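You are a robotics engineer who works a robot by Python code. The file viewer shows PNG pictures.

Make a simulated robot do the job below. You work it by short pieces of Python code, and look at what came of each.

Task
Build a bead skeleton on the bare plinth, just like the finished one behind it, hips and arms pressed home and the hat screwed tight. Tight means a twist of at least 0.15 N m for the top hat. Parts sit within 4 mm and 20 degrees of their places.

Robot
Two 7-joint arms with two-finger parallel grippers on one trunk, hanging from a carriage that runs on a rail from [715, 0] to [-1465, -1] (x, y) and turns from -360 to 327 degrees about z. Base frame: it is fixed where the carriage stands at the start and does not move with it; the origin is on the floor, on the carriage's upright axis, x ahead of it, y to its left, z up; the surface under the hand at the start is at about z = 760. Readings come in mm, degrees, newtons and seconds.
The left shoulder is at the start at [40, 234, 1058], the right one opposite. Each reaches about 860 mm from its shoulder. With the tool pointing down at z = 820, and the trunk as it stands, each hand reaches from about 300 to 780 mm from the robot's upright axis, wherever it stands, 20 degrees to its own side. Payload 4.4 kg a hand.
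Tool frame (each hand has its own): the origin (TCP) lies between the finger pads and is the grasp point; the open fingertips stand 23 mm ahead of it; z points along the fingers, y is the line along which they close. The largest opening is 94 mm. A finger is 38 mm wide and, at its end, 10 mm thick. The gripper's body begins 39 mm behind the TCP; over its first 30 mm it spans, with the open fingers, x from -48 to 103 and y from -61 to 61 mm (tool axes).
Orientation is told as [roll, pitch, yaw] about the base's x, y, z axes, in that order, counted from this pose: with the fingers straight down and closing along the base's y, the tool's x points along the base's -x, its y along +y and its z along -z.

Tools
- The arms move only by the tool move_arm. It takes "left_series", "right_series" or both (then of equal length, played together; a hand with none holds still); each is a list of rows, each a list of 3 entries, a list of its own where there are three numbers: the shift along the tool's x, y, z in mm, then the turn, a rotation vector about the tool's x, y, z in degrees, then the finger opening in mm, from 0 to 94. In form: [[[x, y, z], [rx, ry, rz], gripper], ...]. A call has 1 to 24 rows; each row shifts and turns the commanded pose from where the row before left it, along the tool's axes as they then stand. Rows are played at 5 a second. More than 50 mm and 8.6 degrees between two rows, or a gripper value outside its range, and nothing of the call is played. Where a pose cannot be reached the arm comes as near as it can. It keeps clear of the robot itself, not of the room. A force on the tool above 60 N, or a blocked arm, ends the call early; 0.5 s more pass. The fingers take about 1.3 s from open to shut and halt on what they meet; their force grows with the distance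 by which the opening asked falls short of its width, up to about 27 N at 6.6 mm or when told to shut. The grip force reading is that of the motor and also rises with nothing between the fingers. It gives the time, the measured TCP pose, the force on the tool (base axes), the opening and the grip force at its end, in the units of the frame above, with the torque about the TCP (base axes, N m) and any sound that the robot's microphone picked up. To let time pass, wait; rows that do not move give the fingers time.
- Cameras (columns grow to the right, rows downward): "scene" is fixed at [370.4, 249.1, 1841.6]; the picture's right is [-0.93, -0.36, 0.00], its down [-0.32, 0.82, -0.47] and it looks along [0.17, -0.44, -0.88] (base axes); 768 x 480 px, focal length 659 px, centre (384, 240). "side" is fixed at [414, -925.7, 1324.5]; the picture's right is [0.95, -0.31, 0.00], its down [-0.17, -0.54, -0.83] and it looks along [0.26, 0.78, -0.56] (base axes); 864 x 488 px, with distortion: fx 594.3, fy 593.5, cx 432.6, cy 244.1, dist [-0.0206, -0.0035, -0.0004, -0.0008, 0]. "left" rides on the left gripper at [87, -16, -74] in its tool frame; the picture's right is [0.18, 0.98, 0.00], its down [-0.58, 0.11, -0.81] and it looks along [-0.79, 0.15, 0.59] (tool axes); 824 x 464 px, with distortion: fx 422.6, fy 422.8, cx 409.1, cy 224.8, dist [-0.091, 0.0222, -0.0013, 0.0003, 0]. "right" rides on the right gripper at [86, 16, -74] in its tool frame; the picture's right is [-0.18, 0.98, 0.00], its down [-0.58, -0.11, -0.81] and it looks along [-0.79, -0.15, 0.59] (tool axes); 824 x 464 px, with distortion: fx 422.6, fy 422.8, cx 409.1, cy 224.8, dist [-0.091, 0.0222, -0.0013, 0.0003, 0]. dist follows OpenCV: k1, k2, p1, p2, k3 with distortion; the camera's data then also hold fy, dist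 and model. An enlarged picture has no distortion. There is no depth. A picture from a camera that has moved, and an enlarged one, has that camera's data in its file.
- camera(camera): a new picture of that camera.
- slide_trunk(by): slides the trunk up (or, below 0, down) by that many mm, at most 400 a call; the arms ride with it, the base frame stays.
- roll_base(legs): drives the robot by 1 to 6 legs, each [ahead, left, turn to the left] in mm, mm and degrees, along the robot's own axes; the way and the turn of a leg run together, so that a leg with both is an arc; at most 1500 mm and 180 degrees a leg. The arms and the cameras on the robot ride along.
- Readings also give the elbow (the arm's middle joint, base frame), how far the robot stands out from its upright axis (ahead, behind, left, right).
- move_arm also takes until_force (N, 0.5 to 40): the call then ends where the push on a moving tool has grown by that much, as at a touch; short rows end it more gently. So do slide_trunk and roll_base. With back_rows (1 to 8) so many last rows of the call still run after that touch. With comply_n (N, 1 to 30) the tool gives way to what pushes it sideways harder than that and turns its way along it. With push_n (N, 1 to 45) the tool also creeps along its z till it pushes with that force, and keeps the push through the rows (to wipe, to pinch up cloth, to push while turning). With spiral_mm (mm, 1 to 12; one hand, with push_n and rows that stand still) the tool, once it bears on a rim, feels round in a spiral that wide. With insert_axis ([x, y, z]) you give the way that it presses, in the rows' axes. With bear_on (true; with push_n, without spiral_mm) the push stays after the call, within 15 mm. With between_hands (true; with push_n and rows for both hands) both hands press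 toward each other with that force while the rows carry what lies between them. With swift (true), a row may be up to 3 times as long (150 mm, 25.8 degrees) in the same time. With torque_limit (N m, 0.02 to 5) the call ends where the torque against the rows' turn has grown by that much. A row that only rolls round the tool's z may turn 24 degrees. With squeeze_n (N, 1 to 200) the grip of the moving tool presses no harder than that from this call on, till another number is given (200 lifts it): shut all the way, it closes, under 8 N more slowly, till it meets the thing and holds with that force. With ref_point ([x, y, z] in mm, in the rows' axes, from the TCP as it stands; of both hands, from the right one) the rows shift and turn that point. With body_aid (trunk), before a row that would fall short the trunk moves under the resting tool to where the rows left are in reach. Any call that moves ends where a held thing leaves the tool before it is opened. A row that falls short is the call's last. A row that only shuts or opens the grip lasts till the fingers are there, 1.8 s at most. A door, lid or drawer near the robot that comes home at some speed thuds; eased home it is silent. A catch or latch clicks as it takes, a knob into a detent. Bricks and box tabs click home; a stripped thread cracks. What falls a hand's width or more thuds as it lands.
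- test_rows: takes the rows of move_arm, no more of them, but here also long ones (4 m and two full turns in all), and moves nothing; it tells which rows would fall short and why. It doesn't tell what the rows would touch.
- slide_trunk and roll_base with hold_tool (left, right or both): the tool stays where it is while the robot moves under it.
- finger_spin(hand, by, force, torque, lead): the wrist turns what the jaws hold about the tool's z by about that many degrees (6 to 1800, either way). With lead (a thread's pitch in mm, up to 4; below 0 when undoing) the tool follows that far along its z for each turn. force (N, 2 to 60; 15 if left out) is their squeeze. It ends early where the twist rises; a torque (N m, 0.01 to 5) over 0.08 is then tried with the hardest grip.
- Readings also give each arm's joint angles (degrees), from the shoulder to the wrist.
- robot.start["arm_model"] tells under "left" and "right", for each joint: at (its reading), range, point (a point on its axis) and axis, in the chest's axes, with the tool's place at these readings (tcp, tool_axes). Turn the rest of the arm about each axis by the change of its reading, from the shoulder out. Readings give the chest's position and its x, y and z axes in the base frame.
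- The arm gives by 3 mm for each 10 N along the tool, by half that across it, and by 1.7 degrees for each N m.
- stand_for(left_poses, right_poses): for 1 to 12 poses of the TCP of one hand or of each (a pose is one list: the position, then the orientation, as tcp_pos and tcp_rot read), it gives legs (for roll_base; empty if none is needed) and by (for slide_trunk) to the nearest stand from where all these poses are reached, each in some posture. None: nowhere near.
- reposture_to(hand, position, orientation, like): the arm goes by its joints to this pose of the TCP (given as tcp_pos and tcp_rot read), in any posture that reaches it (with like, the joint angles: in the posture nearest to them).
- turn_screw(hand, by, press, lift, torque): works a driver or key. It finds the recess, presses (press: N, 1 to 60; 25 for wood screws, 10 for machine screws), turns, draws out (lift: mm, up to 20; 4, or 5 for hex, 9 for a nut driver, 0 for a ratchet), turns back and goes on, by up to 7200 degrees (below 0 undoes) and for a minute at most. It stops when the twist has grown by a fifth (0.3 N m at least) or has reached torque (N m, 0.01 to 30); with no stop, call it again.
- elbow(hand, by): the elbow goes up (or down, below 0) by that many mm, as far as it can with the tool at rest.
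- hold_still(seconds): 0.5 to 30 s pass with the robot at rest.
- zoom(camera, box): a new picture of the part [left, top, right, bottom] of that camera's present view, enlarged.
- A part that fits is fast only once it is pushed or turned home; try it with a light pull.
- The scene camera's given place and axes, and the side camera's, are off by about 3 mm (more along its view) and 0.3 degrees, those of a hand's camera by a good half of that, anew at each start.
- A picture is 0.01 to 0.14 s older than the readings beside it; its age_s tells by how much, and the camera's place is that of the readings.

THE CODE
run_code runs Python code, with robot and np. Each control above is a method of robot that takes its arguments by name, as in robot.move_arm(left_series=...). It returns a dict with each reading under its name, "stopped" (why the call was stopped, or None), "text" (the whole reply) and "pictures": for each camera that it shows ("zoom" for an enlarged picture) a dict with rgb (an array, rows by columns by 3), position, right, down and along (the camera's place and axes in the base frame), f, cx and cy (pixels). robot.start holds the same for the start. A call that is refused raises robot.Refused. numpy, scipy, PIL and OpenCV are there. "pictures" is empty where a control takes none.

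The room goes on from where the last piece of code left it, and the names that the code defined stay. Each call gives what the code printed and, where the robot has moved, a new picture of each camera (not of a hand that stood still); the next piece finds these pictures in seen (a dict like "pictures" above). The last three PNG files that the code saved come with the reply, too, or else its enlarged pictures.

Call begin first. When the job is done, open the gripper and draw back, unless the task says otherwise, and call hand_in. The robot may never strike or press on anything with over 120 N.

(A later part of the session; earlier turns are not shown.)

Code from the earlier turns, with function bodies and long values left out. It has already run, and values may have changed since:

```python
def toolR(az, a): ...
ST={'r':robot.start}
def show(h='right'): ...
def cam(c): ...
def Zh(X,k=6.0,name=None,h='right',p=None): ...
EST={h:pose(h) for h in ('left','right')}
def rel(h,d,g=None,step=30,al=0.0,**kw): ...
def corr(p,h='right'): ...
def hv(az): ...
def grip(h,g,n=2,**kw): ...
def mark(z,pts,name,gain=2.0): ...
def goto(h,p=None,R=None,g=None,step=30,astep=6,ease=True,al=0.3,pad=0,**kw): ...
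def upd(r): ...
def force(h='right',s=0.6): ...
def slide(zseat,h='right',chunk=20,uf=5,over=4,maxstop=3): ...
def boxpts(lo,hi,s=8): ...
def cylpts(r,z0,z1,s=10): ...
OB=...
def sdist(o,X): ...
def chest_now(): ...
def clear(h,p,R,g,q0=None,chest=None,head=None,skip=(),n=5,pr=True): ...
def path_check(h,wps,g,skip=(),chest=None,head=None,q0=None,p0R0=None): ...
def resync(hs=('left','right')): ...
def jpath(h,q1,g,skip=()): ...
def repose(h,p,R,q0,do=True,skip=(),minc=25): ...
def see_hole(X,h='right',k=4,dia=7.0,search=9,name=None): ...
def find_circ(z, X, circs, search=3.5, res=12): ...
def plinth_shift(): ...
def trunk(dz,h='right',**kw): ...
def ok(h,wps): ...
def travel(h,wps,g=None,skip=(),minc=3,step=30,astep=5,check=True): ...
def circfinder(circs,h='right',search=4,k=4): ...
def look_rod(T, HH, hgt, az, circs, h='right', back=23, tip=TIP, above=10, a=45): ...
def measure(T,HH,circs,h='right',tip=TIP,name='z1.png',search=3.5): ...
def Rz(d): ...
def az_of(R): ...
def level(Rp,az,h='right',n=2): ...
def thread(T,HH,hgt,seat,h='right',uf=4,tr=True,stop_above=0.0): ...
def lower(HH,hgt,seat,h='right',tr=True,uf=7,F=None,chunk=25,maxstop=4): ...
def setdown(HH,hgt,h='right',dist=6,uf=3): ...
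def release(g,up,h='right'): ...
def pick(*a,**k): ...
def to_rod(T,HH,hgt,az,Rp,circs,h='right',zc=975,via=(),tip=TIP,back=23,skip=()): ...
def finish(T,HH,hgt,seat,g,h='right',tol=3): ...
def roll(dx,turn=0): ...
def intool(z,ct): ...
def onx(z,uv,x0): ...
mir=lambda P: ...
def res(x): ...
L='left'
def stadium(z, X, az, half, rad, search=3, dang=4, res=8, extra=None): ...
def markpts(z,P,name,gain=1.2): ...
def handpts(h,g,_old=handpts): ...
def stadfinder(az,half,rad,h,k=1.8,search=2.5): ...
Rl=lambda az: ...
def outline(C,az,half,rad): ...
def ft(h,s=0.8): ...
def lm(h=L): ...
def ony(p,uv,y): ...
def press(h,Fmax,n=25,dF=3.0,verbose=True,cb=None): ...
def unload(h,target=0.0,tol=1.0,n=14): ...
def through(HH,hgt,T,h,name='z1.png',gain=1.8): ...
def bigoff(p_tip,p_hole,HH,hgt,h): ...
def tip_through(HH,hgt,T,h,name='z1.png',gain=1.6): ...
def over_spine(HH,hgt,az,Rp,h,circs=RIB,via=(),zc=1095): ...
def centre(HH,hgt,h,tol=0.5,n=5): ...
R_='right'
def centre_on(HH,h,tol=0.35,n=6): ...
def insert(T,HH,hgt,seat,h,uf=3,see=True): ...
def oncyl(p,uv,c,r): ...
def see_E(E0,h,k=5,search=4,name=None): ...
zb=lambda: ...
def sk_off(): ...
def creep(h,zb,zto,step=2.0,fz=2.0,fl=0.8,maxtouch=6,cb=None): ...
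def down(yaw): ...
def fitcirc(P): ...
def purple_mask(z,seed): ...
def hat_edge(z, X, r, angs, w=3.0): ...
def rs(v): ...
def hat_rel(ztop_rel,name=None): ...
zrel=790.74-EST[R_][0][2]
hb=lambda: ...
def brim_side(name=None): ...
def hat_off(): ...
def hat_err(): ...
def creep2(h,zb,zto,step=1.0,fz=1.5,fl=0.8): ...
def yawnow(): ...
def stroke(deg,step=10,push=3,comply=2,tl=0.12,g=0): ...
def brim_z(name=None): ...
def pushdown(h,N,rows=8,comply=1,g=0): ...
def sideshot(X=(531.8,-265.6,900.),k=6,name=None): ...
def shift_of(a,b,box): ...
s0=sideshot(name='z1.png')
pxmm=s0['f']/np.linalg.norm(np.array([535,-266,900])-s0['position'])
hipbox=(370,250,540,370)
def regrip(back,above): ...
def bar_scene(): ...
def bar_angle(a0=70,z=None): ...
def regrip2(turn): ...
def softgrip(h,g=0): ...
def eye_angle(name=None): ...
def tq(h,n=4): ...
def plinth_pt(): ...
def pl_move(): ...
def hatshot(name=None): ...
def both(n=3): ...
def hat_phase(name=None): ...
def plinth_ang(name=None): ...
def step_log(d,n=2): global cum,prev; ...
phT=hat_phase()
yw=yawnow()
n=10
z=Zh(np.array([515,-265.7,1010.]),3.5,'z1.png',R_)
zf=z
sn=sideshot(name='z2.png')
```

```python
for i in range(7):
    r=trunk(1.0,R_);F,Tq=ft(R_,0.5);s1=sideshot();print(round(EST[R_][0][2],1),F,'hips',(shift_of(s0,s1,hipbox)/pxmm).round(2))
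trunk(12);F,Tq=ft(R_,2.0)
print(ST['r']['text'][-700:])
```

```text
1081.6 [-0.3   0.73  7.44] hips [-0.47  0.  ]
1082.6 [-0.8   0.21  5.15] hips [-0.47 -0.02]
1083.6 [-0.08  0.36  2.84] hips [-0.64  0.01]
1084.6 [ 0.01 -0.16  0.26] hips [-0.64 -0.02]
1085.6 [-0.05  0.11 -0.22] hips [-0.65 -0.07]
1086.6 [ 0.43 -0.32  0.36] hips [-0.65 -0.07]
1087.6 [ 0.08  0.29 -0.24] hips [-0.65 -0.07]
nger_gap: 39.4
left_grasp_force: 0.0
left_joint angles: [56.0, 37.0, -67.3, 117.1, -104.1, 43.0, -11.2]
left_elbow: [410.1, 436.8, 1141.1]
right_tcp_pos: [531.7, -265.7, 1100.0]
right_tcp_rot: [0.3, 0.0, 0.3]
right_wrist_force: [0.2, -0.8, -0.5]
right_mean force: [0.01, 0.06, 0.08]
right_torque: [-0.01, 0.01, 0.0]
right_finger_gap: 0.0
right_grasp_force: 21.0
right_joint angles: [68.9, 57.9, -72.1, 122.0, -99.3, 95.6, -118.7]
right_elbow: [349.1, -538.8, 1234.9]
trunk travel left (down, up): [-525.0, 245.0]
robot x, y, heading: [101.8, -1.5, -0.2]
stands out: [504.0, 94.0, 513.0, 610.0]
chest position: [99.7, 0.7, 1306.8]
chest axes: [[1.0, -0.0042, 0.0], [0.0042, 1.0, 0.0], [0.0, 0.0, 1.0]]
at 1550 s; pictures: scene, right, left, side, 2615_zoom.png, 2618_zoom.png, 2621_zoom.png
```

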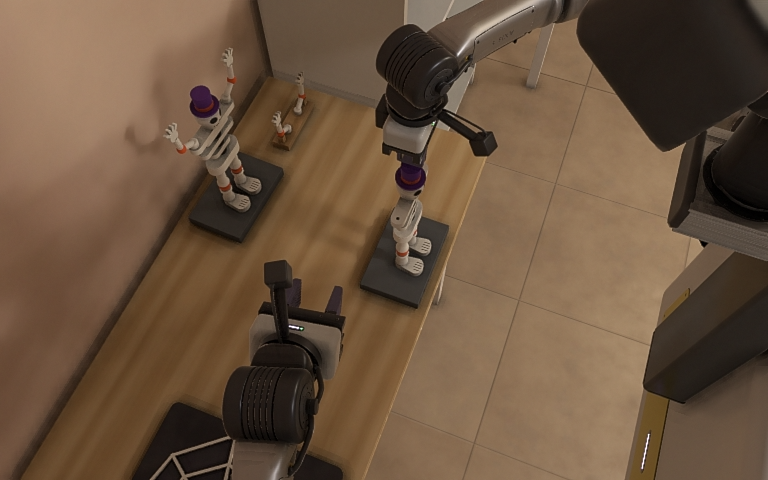

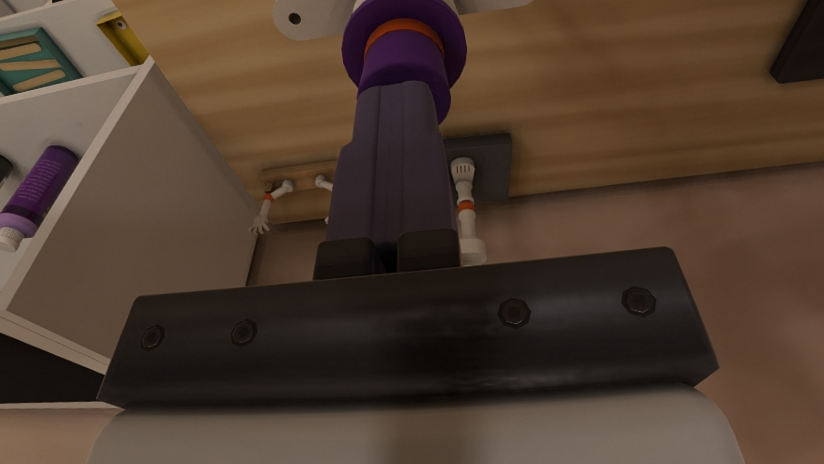

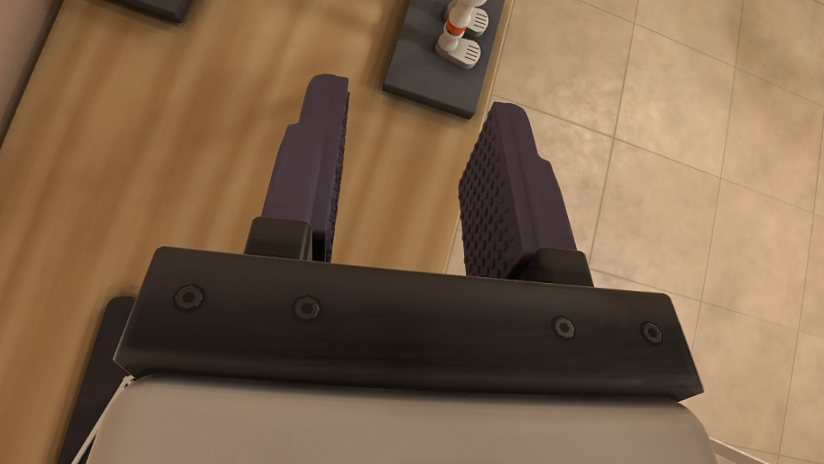

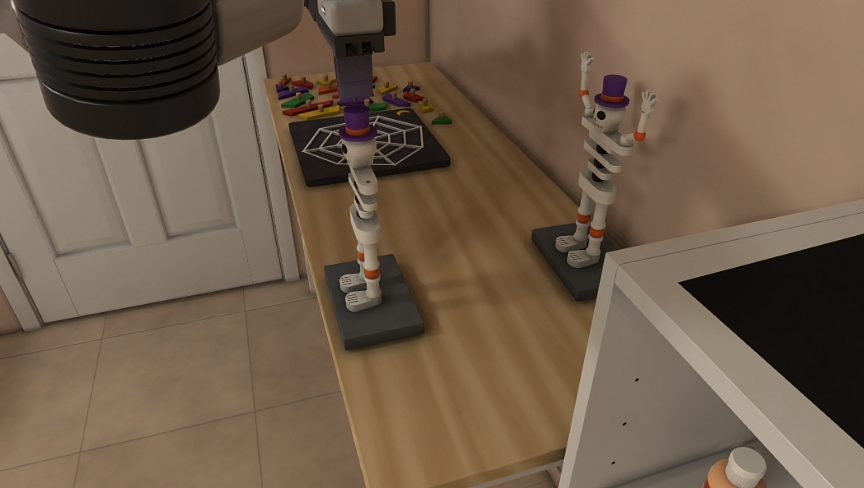

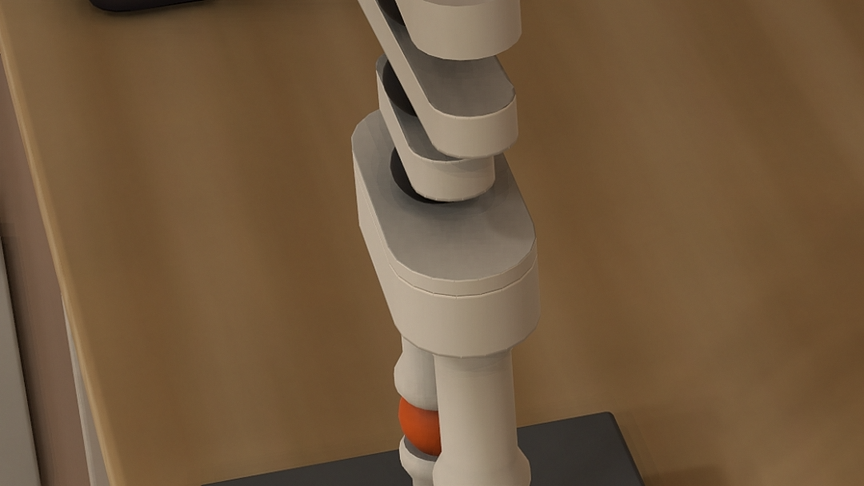

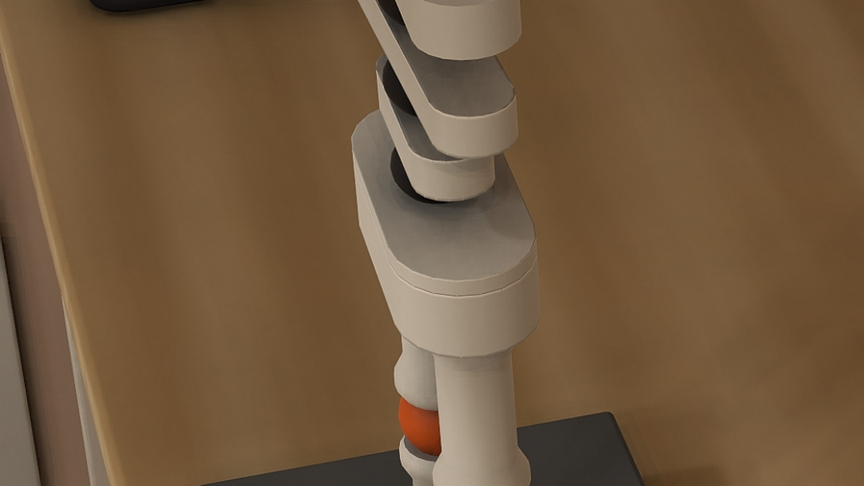

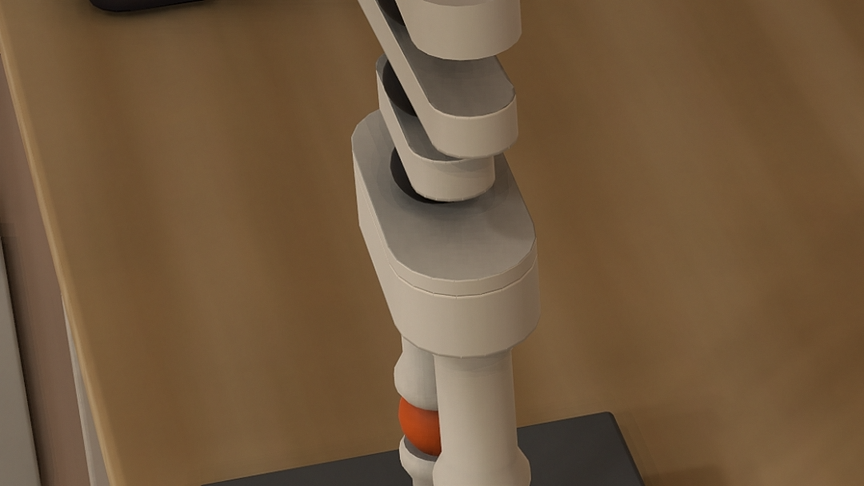

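```python
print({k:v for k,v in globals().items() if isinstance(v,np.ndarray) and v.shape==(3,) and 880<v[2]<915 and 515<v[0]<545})
grip(R_,44,3);r=trunk(1062.5-EST[R_][0][2],R_,until_force=3);resync([R_]);yw=yawnow()
for i in range(4):
    d=hat_rel(zrel);t=Rz(-yw)[:2,:2]@d-np.array([-2.7,0.45]);print('   in tool',t.round(2))
    if abs(t[1])<0.35: break
    m=Rz(yw)[:2,:2]@np.array([0,0.7*t[1]]);rel(R_,(m[0],m[1],0),pad=1)
softgrip(R_)
SND=[]
_upd0=upd
def upd(r):
    for ln in r['text'].split('\n'):
        if 'heard' in ln.lower(): SND.append((r['time'],ln))
    return _upd0(r)
def hips_now(): return (shift_of(s0,sideshot(),hipbox)/pxmm).round(2)
print(hips_now(),hat_phase())
for i in range(9):
    r=trunk(0.5,R_);F,Tq=ft(R_,0.6);sh=hips_now();print(round(EST[R_][0][2],1),F,Tq,'hips',sh)
    if SND or F[2]<-3: break
```

```text
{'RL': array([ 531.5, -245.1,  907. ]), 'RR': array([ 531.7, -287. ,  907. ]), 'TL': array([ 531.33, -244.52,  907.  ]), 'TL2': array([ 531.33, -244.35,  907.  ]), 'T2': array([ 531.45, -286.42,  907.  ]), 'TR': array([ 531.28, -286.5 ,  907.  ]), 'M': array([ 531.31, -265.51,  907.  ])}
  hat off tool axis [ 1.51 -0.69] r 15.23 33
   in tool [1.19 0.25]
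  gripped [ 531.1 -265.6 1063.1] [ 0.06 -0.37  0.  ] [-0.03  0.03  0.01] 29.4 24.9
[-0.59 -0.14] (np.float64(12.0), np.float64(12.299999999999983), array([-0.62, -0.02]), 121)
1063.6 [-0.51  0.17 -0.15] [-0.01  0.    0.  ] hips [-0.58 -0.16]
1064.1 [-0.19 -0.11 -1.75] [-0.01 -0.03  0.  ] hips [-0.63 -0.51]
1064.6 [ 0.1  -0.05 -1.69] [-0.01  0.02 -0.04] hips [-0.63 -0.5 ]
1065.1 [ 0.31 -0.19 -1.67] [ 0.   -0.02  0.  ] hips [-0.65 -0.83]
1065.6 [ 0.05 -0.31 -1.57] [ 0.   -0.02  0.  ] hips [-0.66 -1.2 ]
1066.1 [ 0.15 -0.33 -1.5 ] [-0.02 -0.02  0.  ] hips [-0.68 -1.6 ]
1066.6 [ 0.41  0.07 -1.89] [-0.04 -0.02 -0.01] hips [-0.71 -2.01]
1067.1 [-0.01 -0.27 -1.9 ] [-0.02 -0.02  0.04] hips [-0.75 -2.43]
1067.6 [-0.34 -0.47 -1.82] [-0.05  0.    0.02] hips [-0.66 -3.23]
at 1569 s; pictures: scene, right, left, side, 2655_zoom.png, 2658_zoom.png, 2661_zoom.png
```

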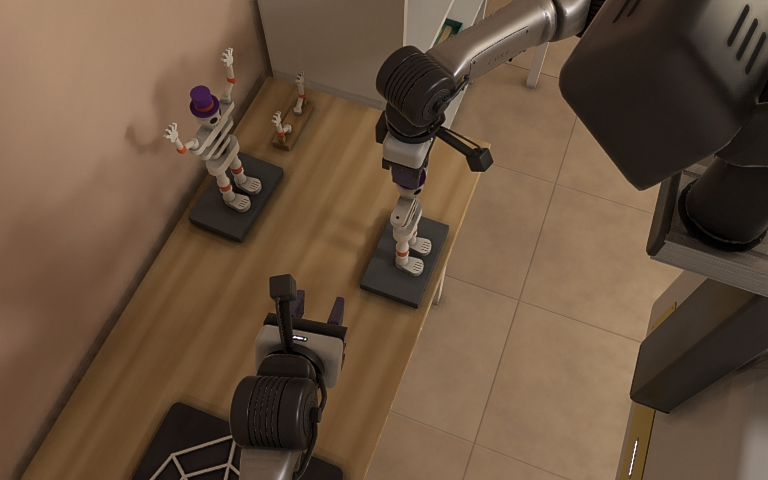

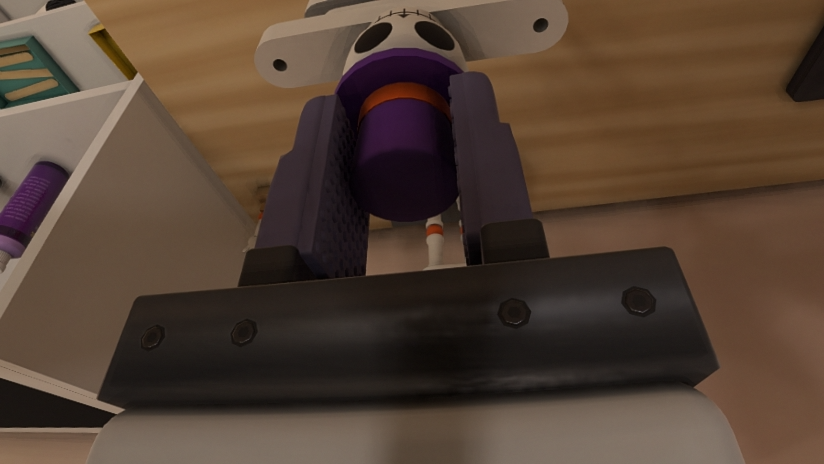

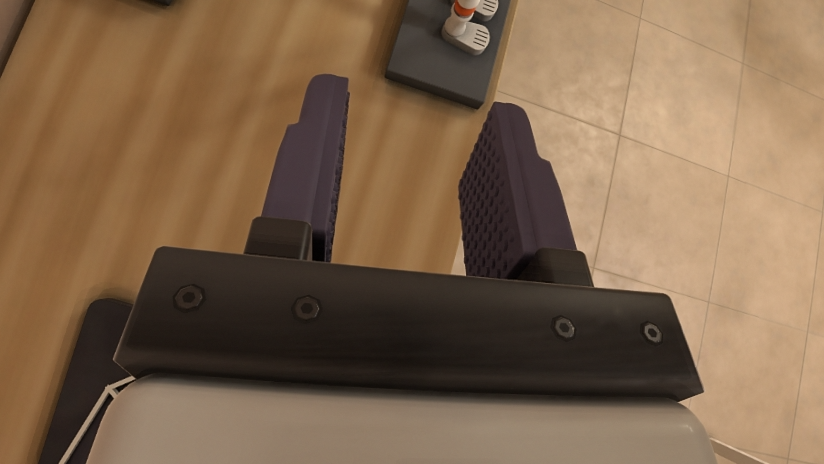

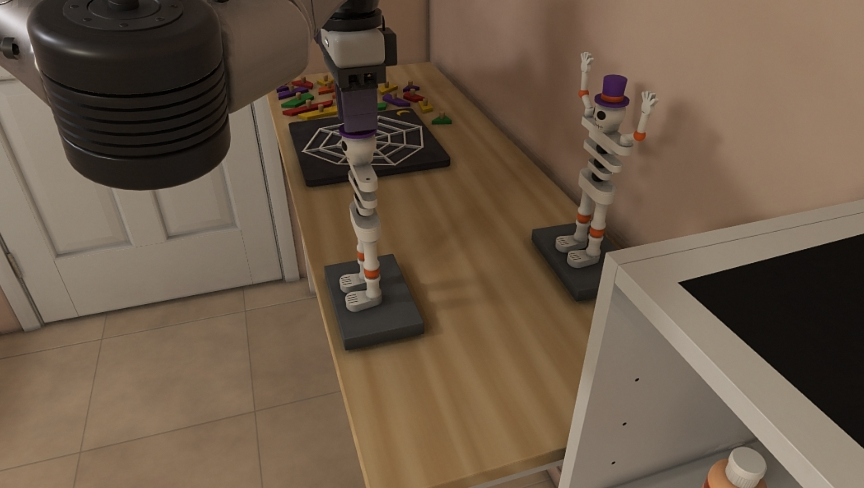

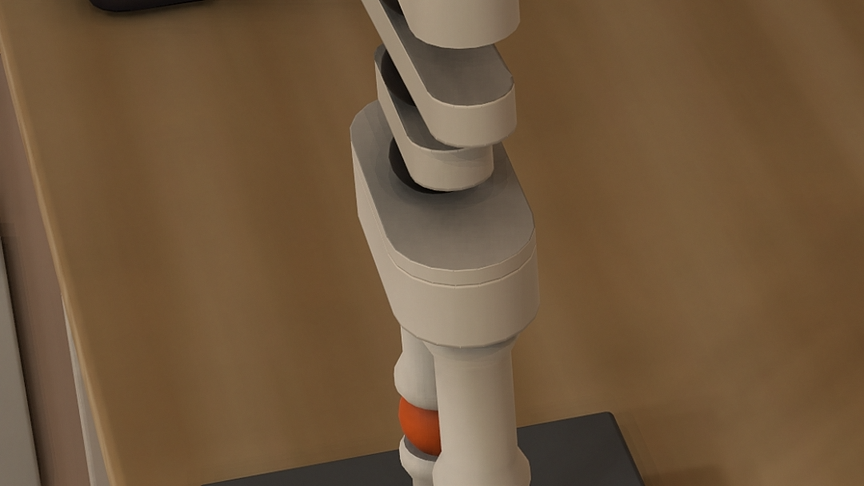

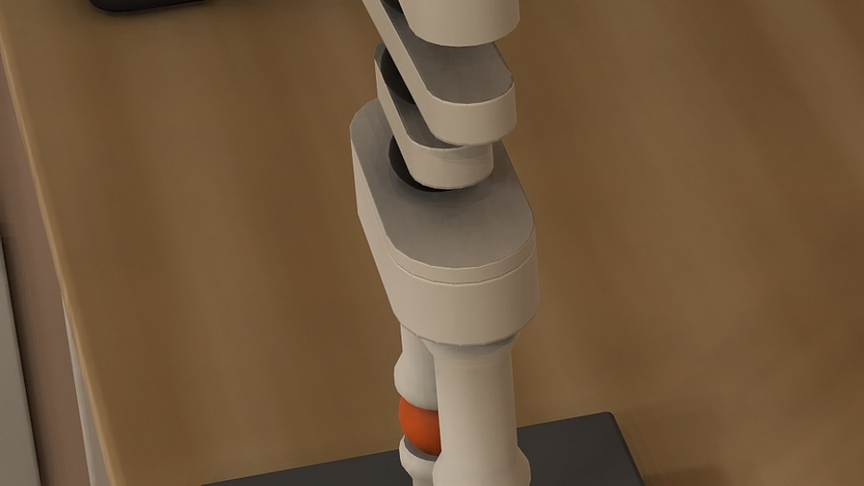

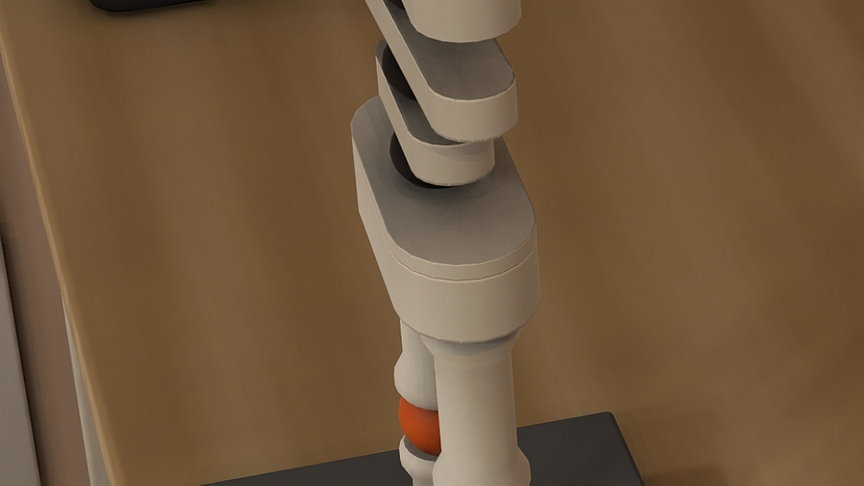

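```python
for i in range(16):
    r=trunk(-0.5,R_);F,Tq=ft(R_,0.6);sh=hips_now();print(round(EST[R_][0][2],1),F,Tq,'hips',sh)
    if SND or F[2]>5: break
print(SND)
```

```text
1067.1 [ 0.06 -0.58 -1.5 ] [-0.03  0.02  0.01] hips [-0.66 -3.25]
1066.6 [ 0.27  0.13 -1.87] [-0.04 -0.01 -0.03] hips [-0.62 -2.75]
1066.1 [-0.04 -0.56 -1.41] [ 0.   -0.01  0.  ] hips [-0.62 -2.23]
1065.6 [-0.07  0.03 -1.48] [-0.01  0.    0.02] hips [-0.65 -1.69]
1065.1 [-0.05 -0.16 -1.49] [-0.01 -0.02 -0.01] hips [-0.67 -1.22]
1064.6 [-0.1  -0.4  -1.39] [-0.03 -0.02 -0.03] hips [-0.66 -0.83]
1064.1 [ 0.23  0.21 -1.54] [-0.02  0.02  0.03] hips [-0.67 -0.47]
1063.6 [-0.18 -0.12 -1.13] [ 0.01 -0.01  0.01] hips [-0.67 -0.17]
1063.1 [ 0.32 -0.11 -0.26] [-0.04 -0.02 -0.01] hips [-0.67 -0.13]
1062.6 [-0.05 -0.16  2.42] [0.01 0.02 0.05] hips [-0.61 -0.1 ]
1062.1 [-0.12  0.11  2.99] [0.01 0.03 0.04] hips [-0.54 -0.11]
1061.6 [-0.21  0.17  5.01] [ 0.02  0.05 -0.02] hips [-0.44 -0.07]
[]
at 1583 s; pictures: scene, right, left, side, 2692_zoom.png, 2695_zoom.png, 2698_zoom.png
```

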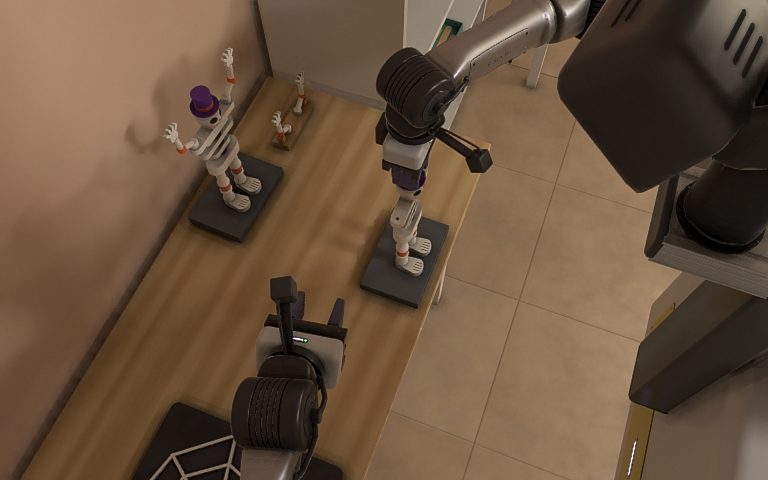

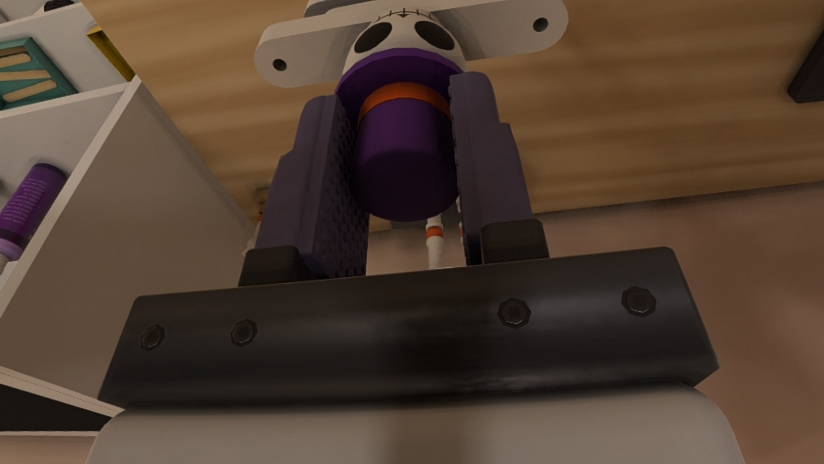

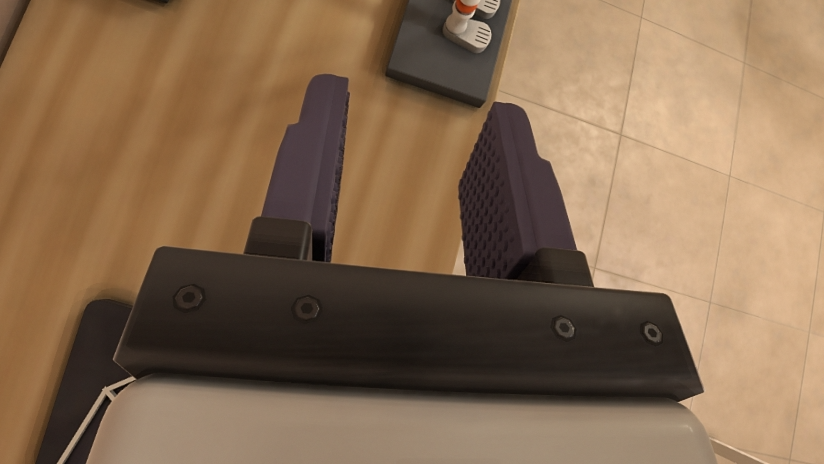

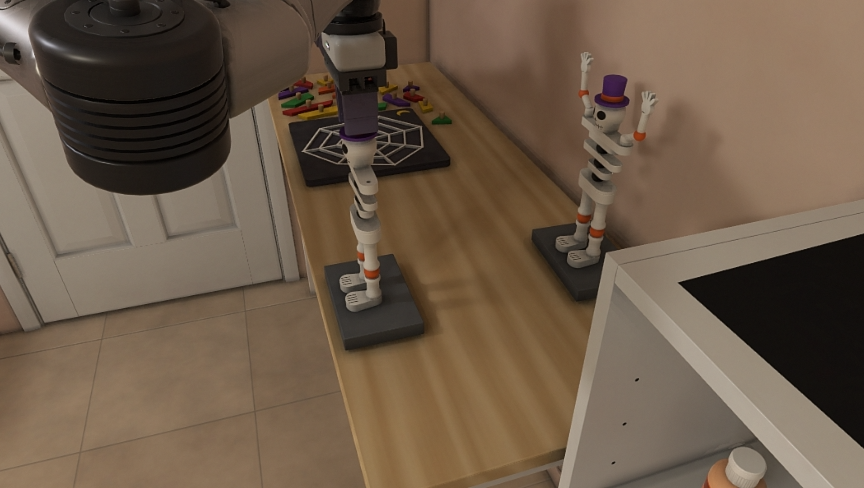

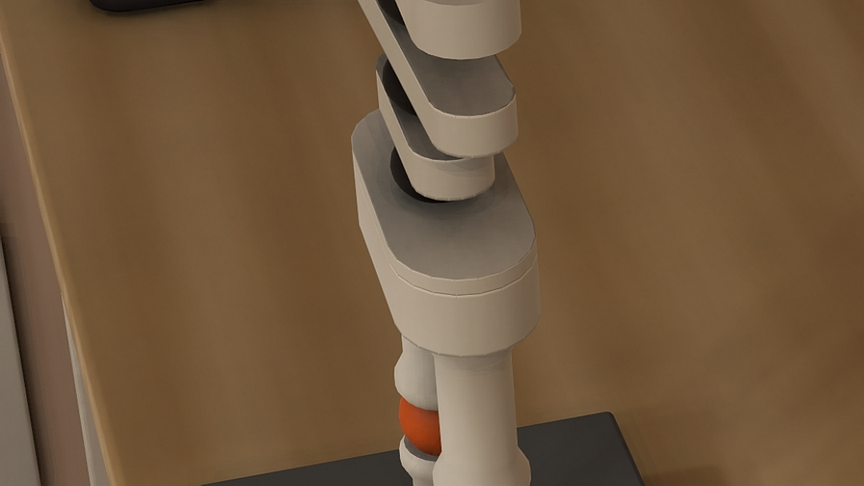

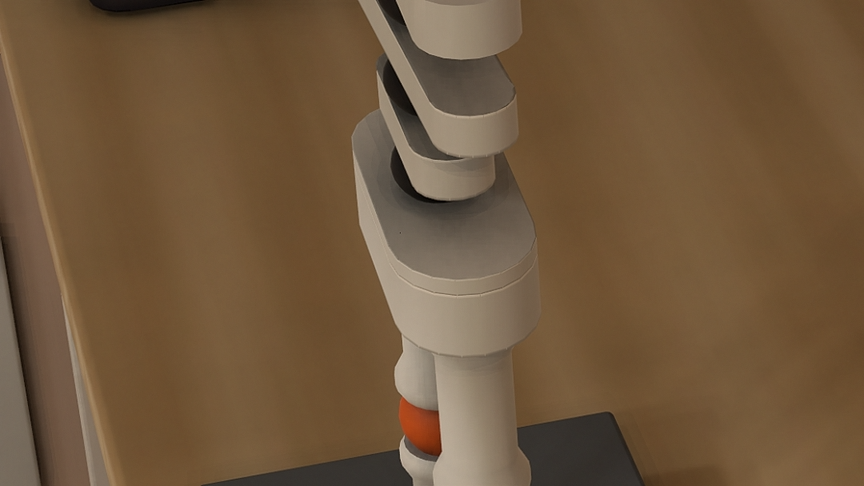

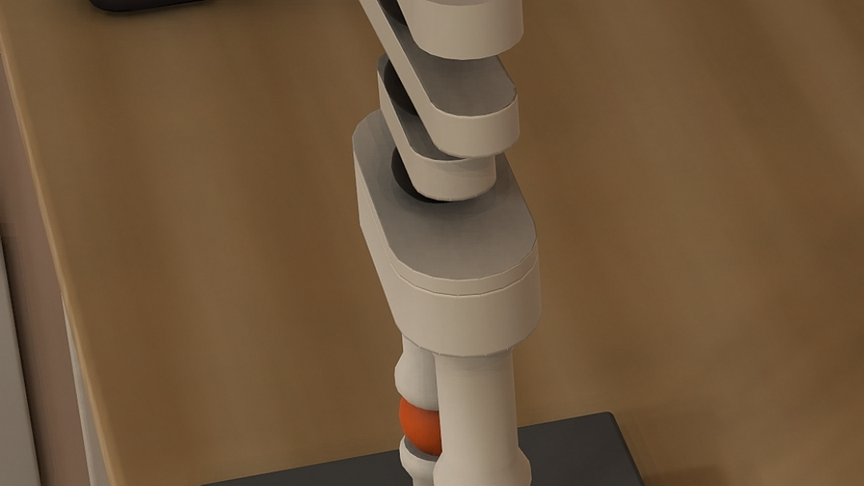

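```python
grip(R_,44,3);F,Tq=ft(R_,1.5);print('released',hips_now(),SND)
if not SND:
    trunk(1063.1-EST[R_][0][2]);softgrip(R_);print(hips_now())
    for i in range(5):
        r=trunk(0.5,R_);F,Tq=ft(R_,0.6);sh=hips_now();print(round(EST[R_][0][2],1),F,'hips',sh)
        if SND or sh[1]<-0.8: break
    grip(R_,44,3);F,Tq=ft(R_,1.5);print('released',hips_now(),SND)
```

```text
released [-0.59 -0.1 ] []
  !! heard: snap
  gripped [ 531.5 -266.6 1063.4] [ 0.33 -0.02  0.09] [-0.02  0.02 -0.02] 29.1 24.4
[-0.53 -0.42]
1063.6 [ 1.15 -0.01 -0.16] hips [-0.53 -0.42]
released [-0.52 -0.42] [(1589.0, 'heard: snap')]
at 1594 s; pictures: scene, right, side, 2707_zoom.png, 2710_zoom.png, 2713_zoom.png
```

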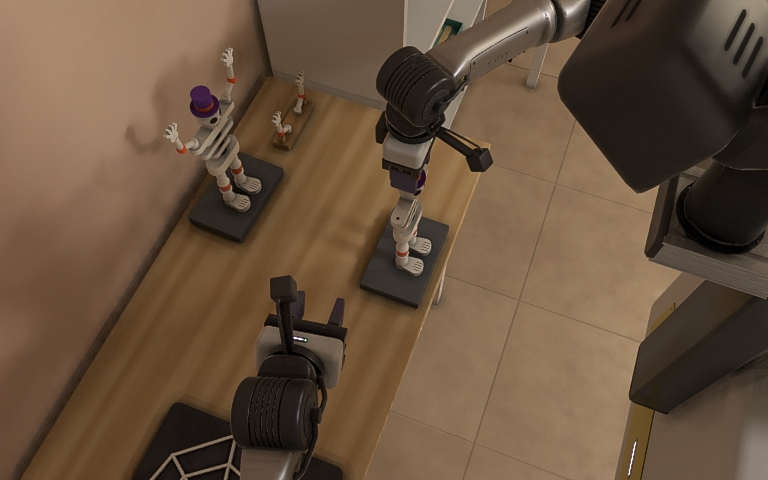

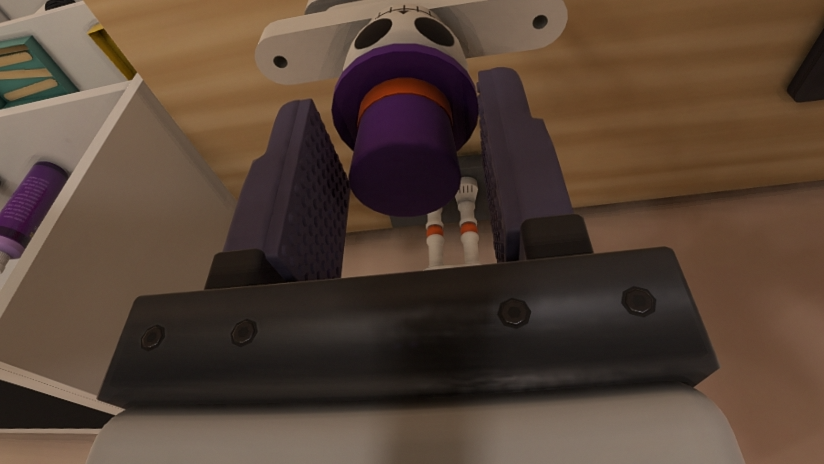

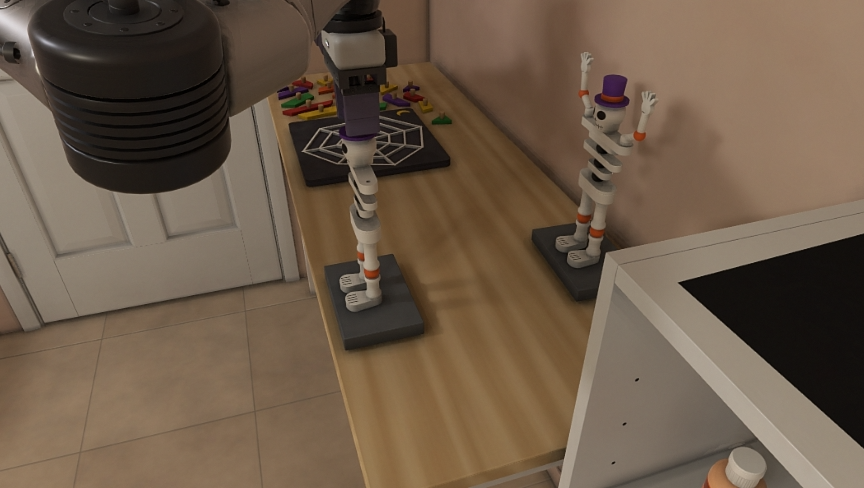

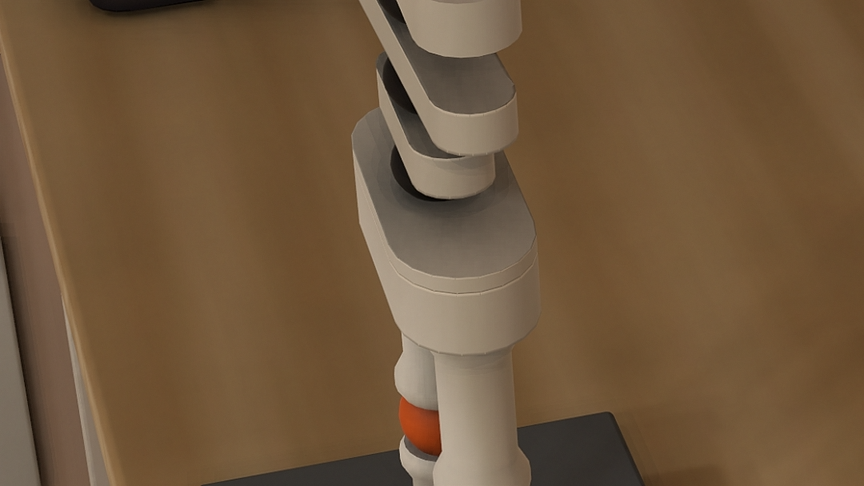

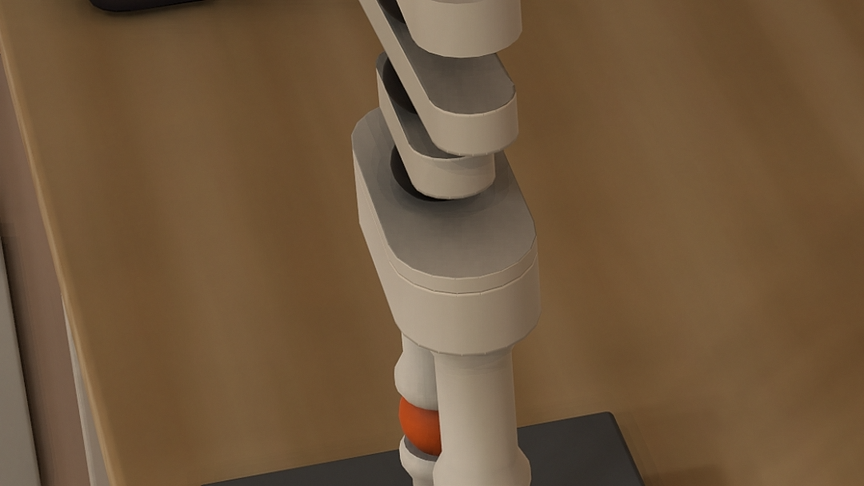

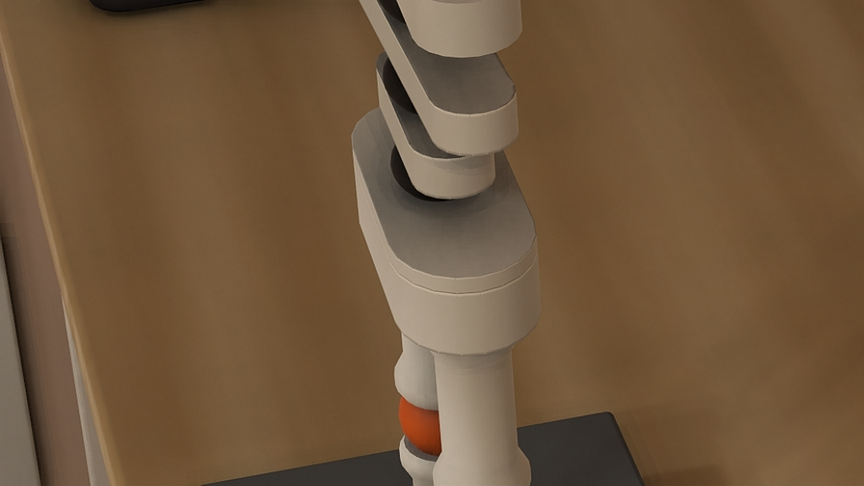

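```python
sSnap=sideshot();SND.clear()
trunk(50);resync()
OB['skel']=('b',[515,-329,783],[547,-203,993]);OB['head']=('c',[531,-265.7],24,1062)
travel(R_,[((560,-330,1130),toolR(120,90)),((600,-430,1120),toolR(30,70)),((600,-450,1110),toolR(0,50))],g=80,step=25)
trunk(1190-ST['r']['chest position'][2]) if False else None
show(R_);show(L)
ch,hd=chest_now();print(ch)
wps=[((760,-460,1000),toolR(0,42)),((835,-462,925),toolR(0,42))]
for dx,dz in ((130,-120),):
    path_check(R_,wps,80,chest=ch+[dx,0,dz],head=hd,p0R0=(EST[R_][0]+[dx,0,dz],EST[R_][1]))
    clear(L,EST[L][0]+[dx,0,dz],EST[L][1],40,chest=ch+[dx,0,dz],head=hd)
```

```text
clear [(33, 'fing-head'), (59, 'fing-spine'), (93, 'body-head'), (100, 'fing-skel')]
right t 1606.2 pos [602.5, -450.8, 1108.3] rot [0.0, 40.2, -180.0] F [-0.2, -0.1, -0.2] T [0.01, 0.0, 0.03] gap 80.6 gf 0.0 q [49.0, 81.3, -60.4, 115.7, -127.1, 50.7, 44.5] elb [213.1, -601.3, 1278.2]
left t 1606.2 pos [560.1, 1.3, 1128.2] rot [-0.4, 59.9, 99.5] F [0.9, 0.2, -0.1] T [0.03, 0.0, 0.02] gap 39.4 gf 0.0 q [55.6, 37.0, -67.2, 117.0, -104.3, 42.9, -11.4] elb [409.4, 437.7, 1157.9]
[  99.9   -0.1 1323.6]
  [ 760. -460. 1000.] q [  48.   80.  -59.  112. -133.   44.   47.] err 0.0 [(57, 'fing-model'), (78, 'body-cab'), (78, 'fing-cab'), (78, 'wrist-cab'), (84, 'fore-cab')]
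  [ 835. -462.  925.] q [  49.   66.  -62.   93. -136.   39.   40.] err 0.0 [(33, 'fing-model'), (33, 'fing-stand'), (35, 'body-model'), (53, 'fore-cab'), (68, 'wrist-cab')]
  q [  55.   37.  -67.  117. -104.   43.  -12.] err 0.0 elb [ 539.  436. 1034.] [(178, 'elbow', 'web'), (191, 'fing', 'model'), (194, 'elbow', 'table'), (198, 'upper', 'web'), (208, 'fing', 'skel')]
at 1606 s; pictures: scene, right, left, side, 2715_zoom.png
```

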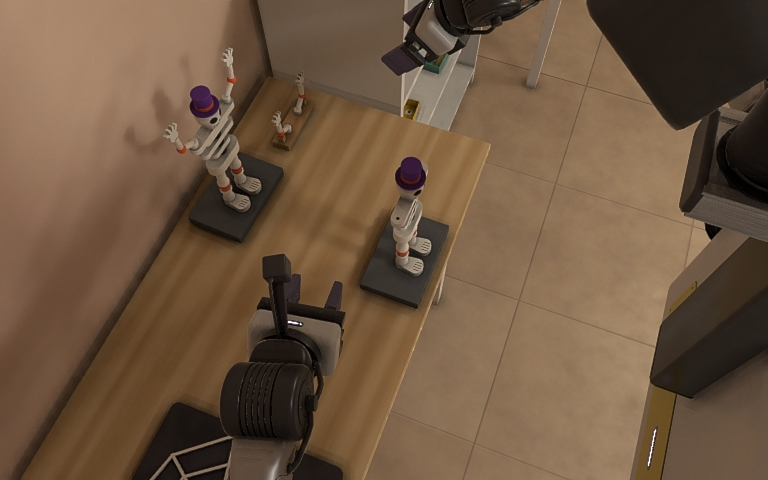

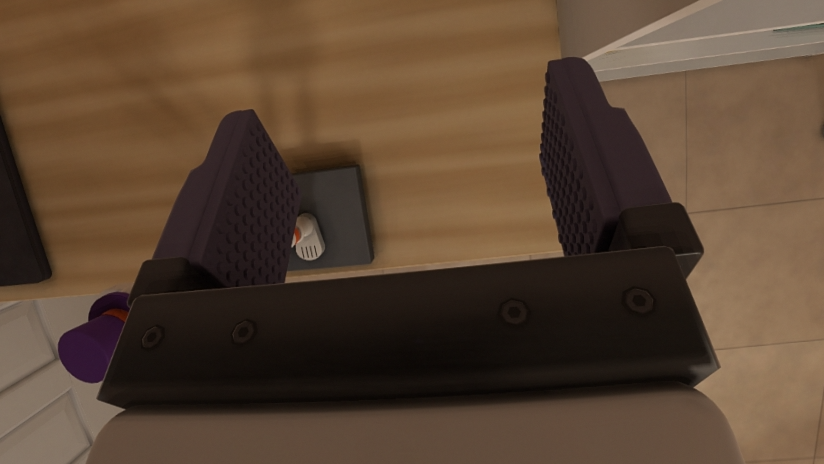

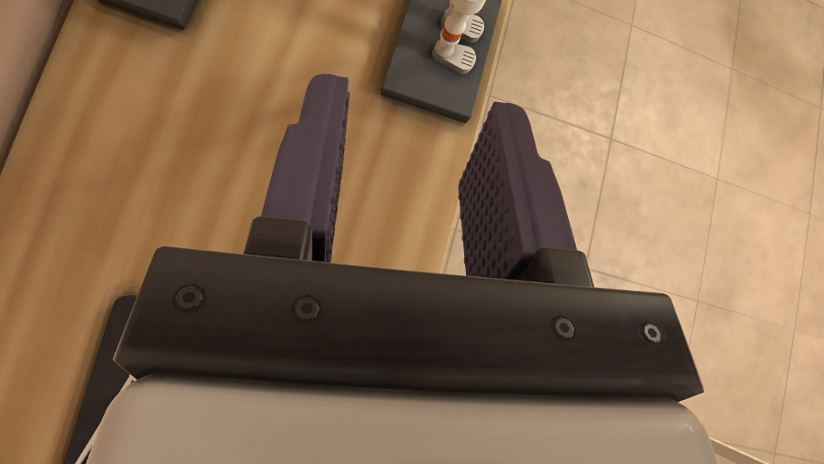

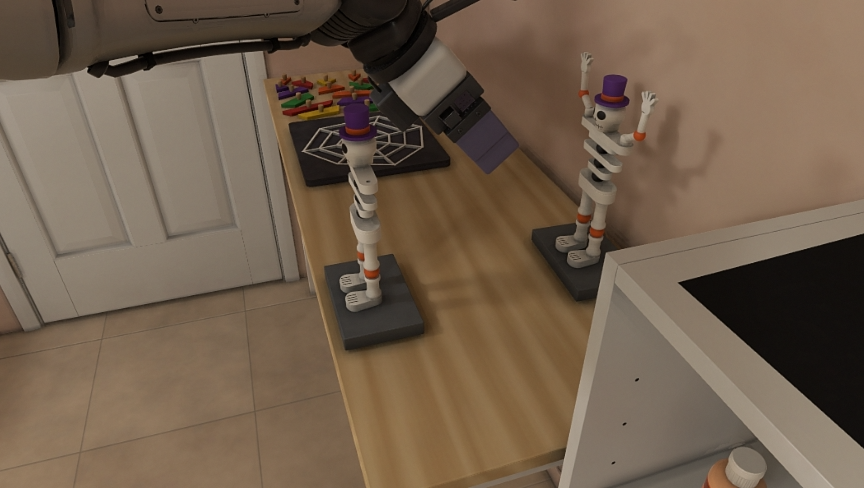

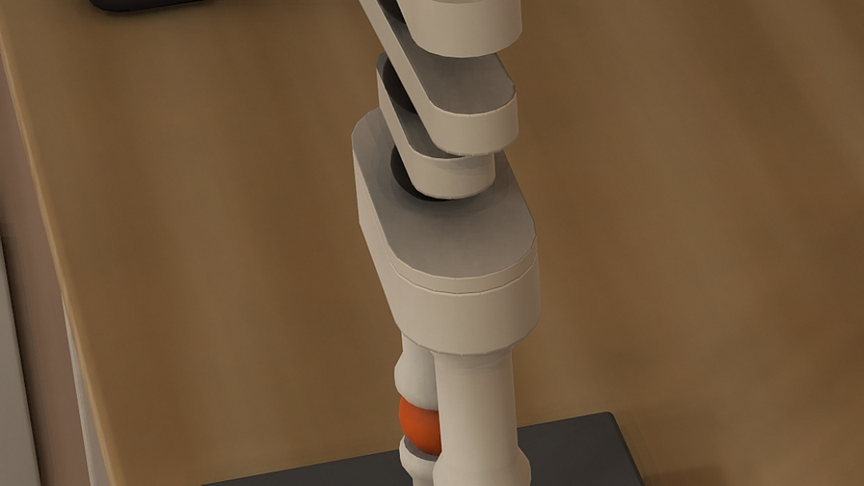

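```python
roll(130);trunk(-120);resync()
travel(R_,[((760,-460,1000),toolR(0,42)),((835,-462,925),toolR(0,42))],g=90,step=20)
show(R_)
top=corr(cam(R_),R_)
tA=Zh(np.array([846,-425,815.]),4,'z1.png',R_)
tB=Zh(np.array([846,-510,815.]),4,'z2.png',R_)
```

```text
base [225.9, 0.7, -0.1] [225.3, 0.4, 1321.9]
  clear [(28, 'fing-model'), (30, 'body-model'), (33, 'fing-stand'), (53, 'fore-cab')]
right t 1612.9 pos [835.7, -463.8, 924.6] rot [0.0, 48.1, -179.9] F [-0.1, 0.1, 0.4] T [-0.02, 0.02, 0.01] gap 90.1 gf 0.1 q [48.1, 65.3, -60.9, 92.3, -135.2, 39.0, 39.0] elb [408.8, -561.5, 1092.1]
at 1613 s; pictures: scene, right, left, side, z1.png, z2.png
```

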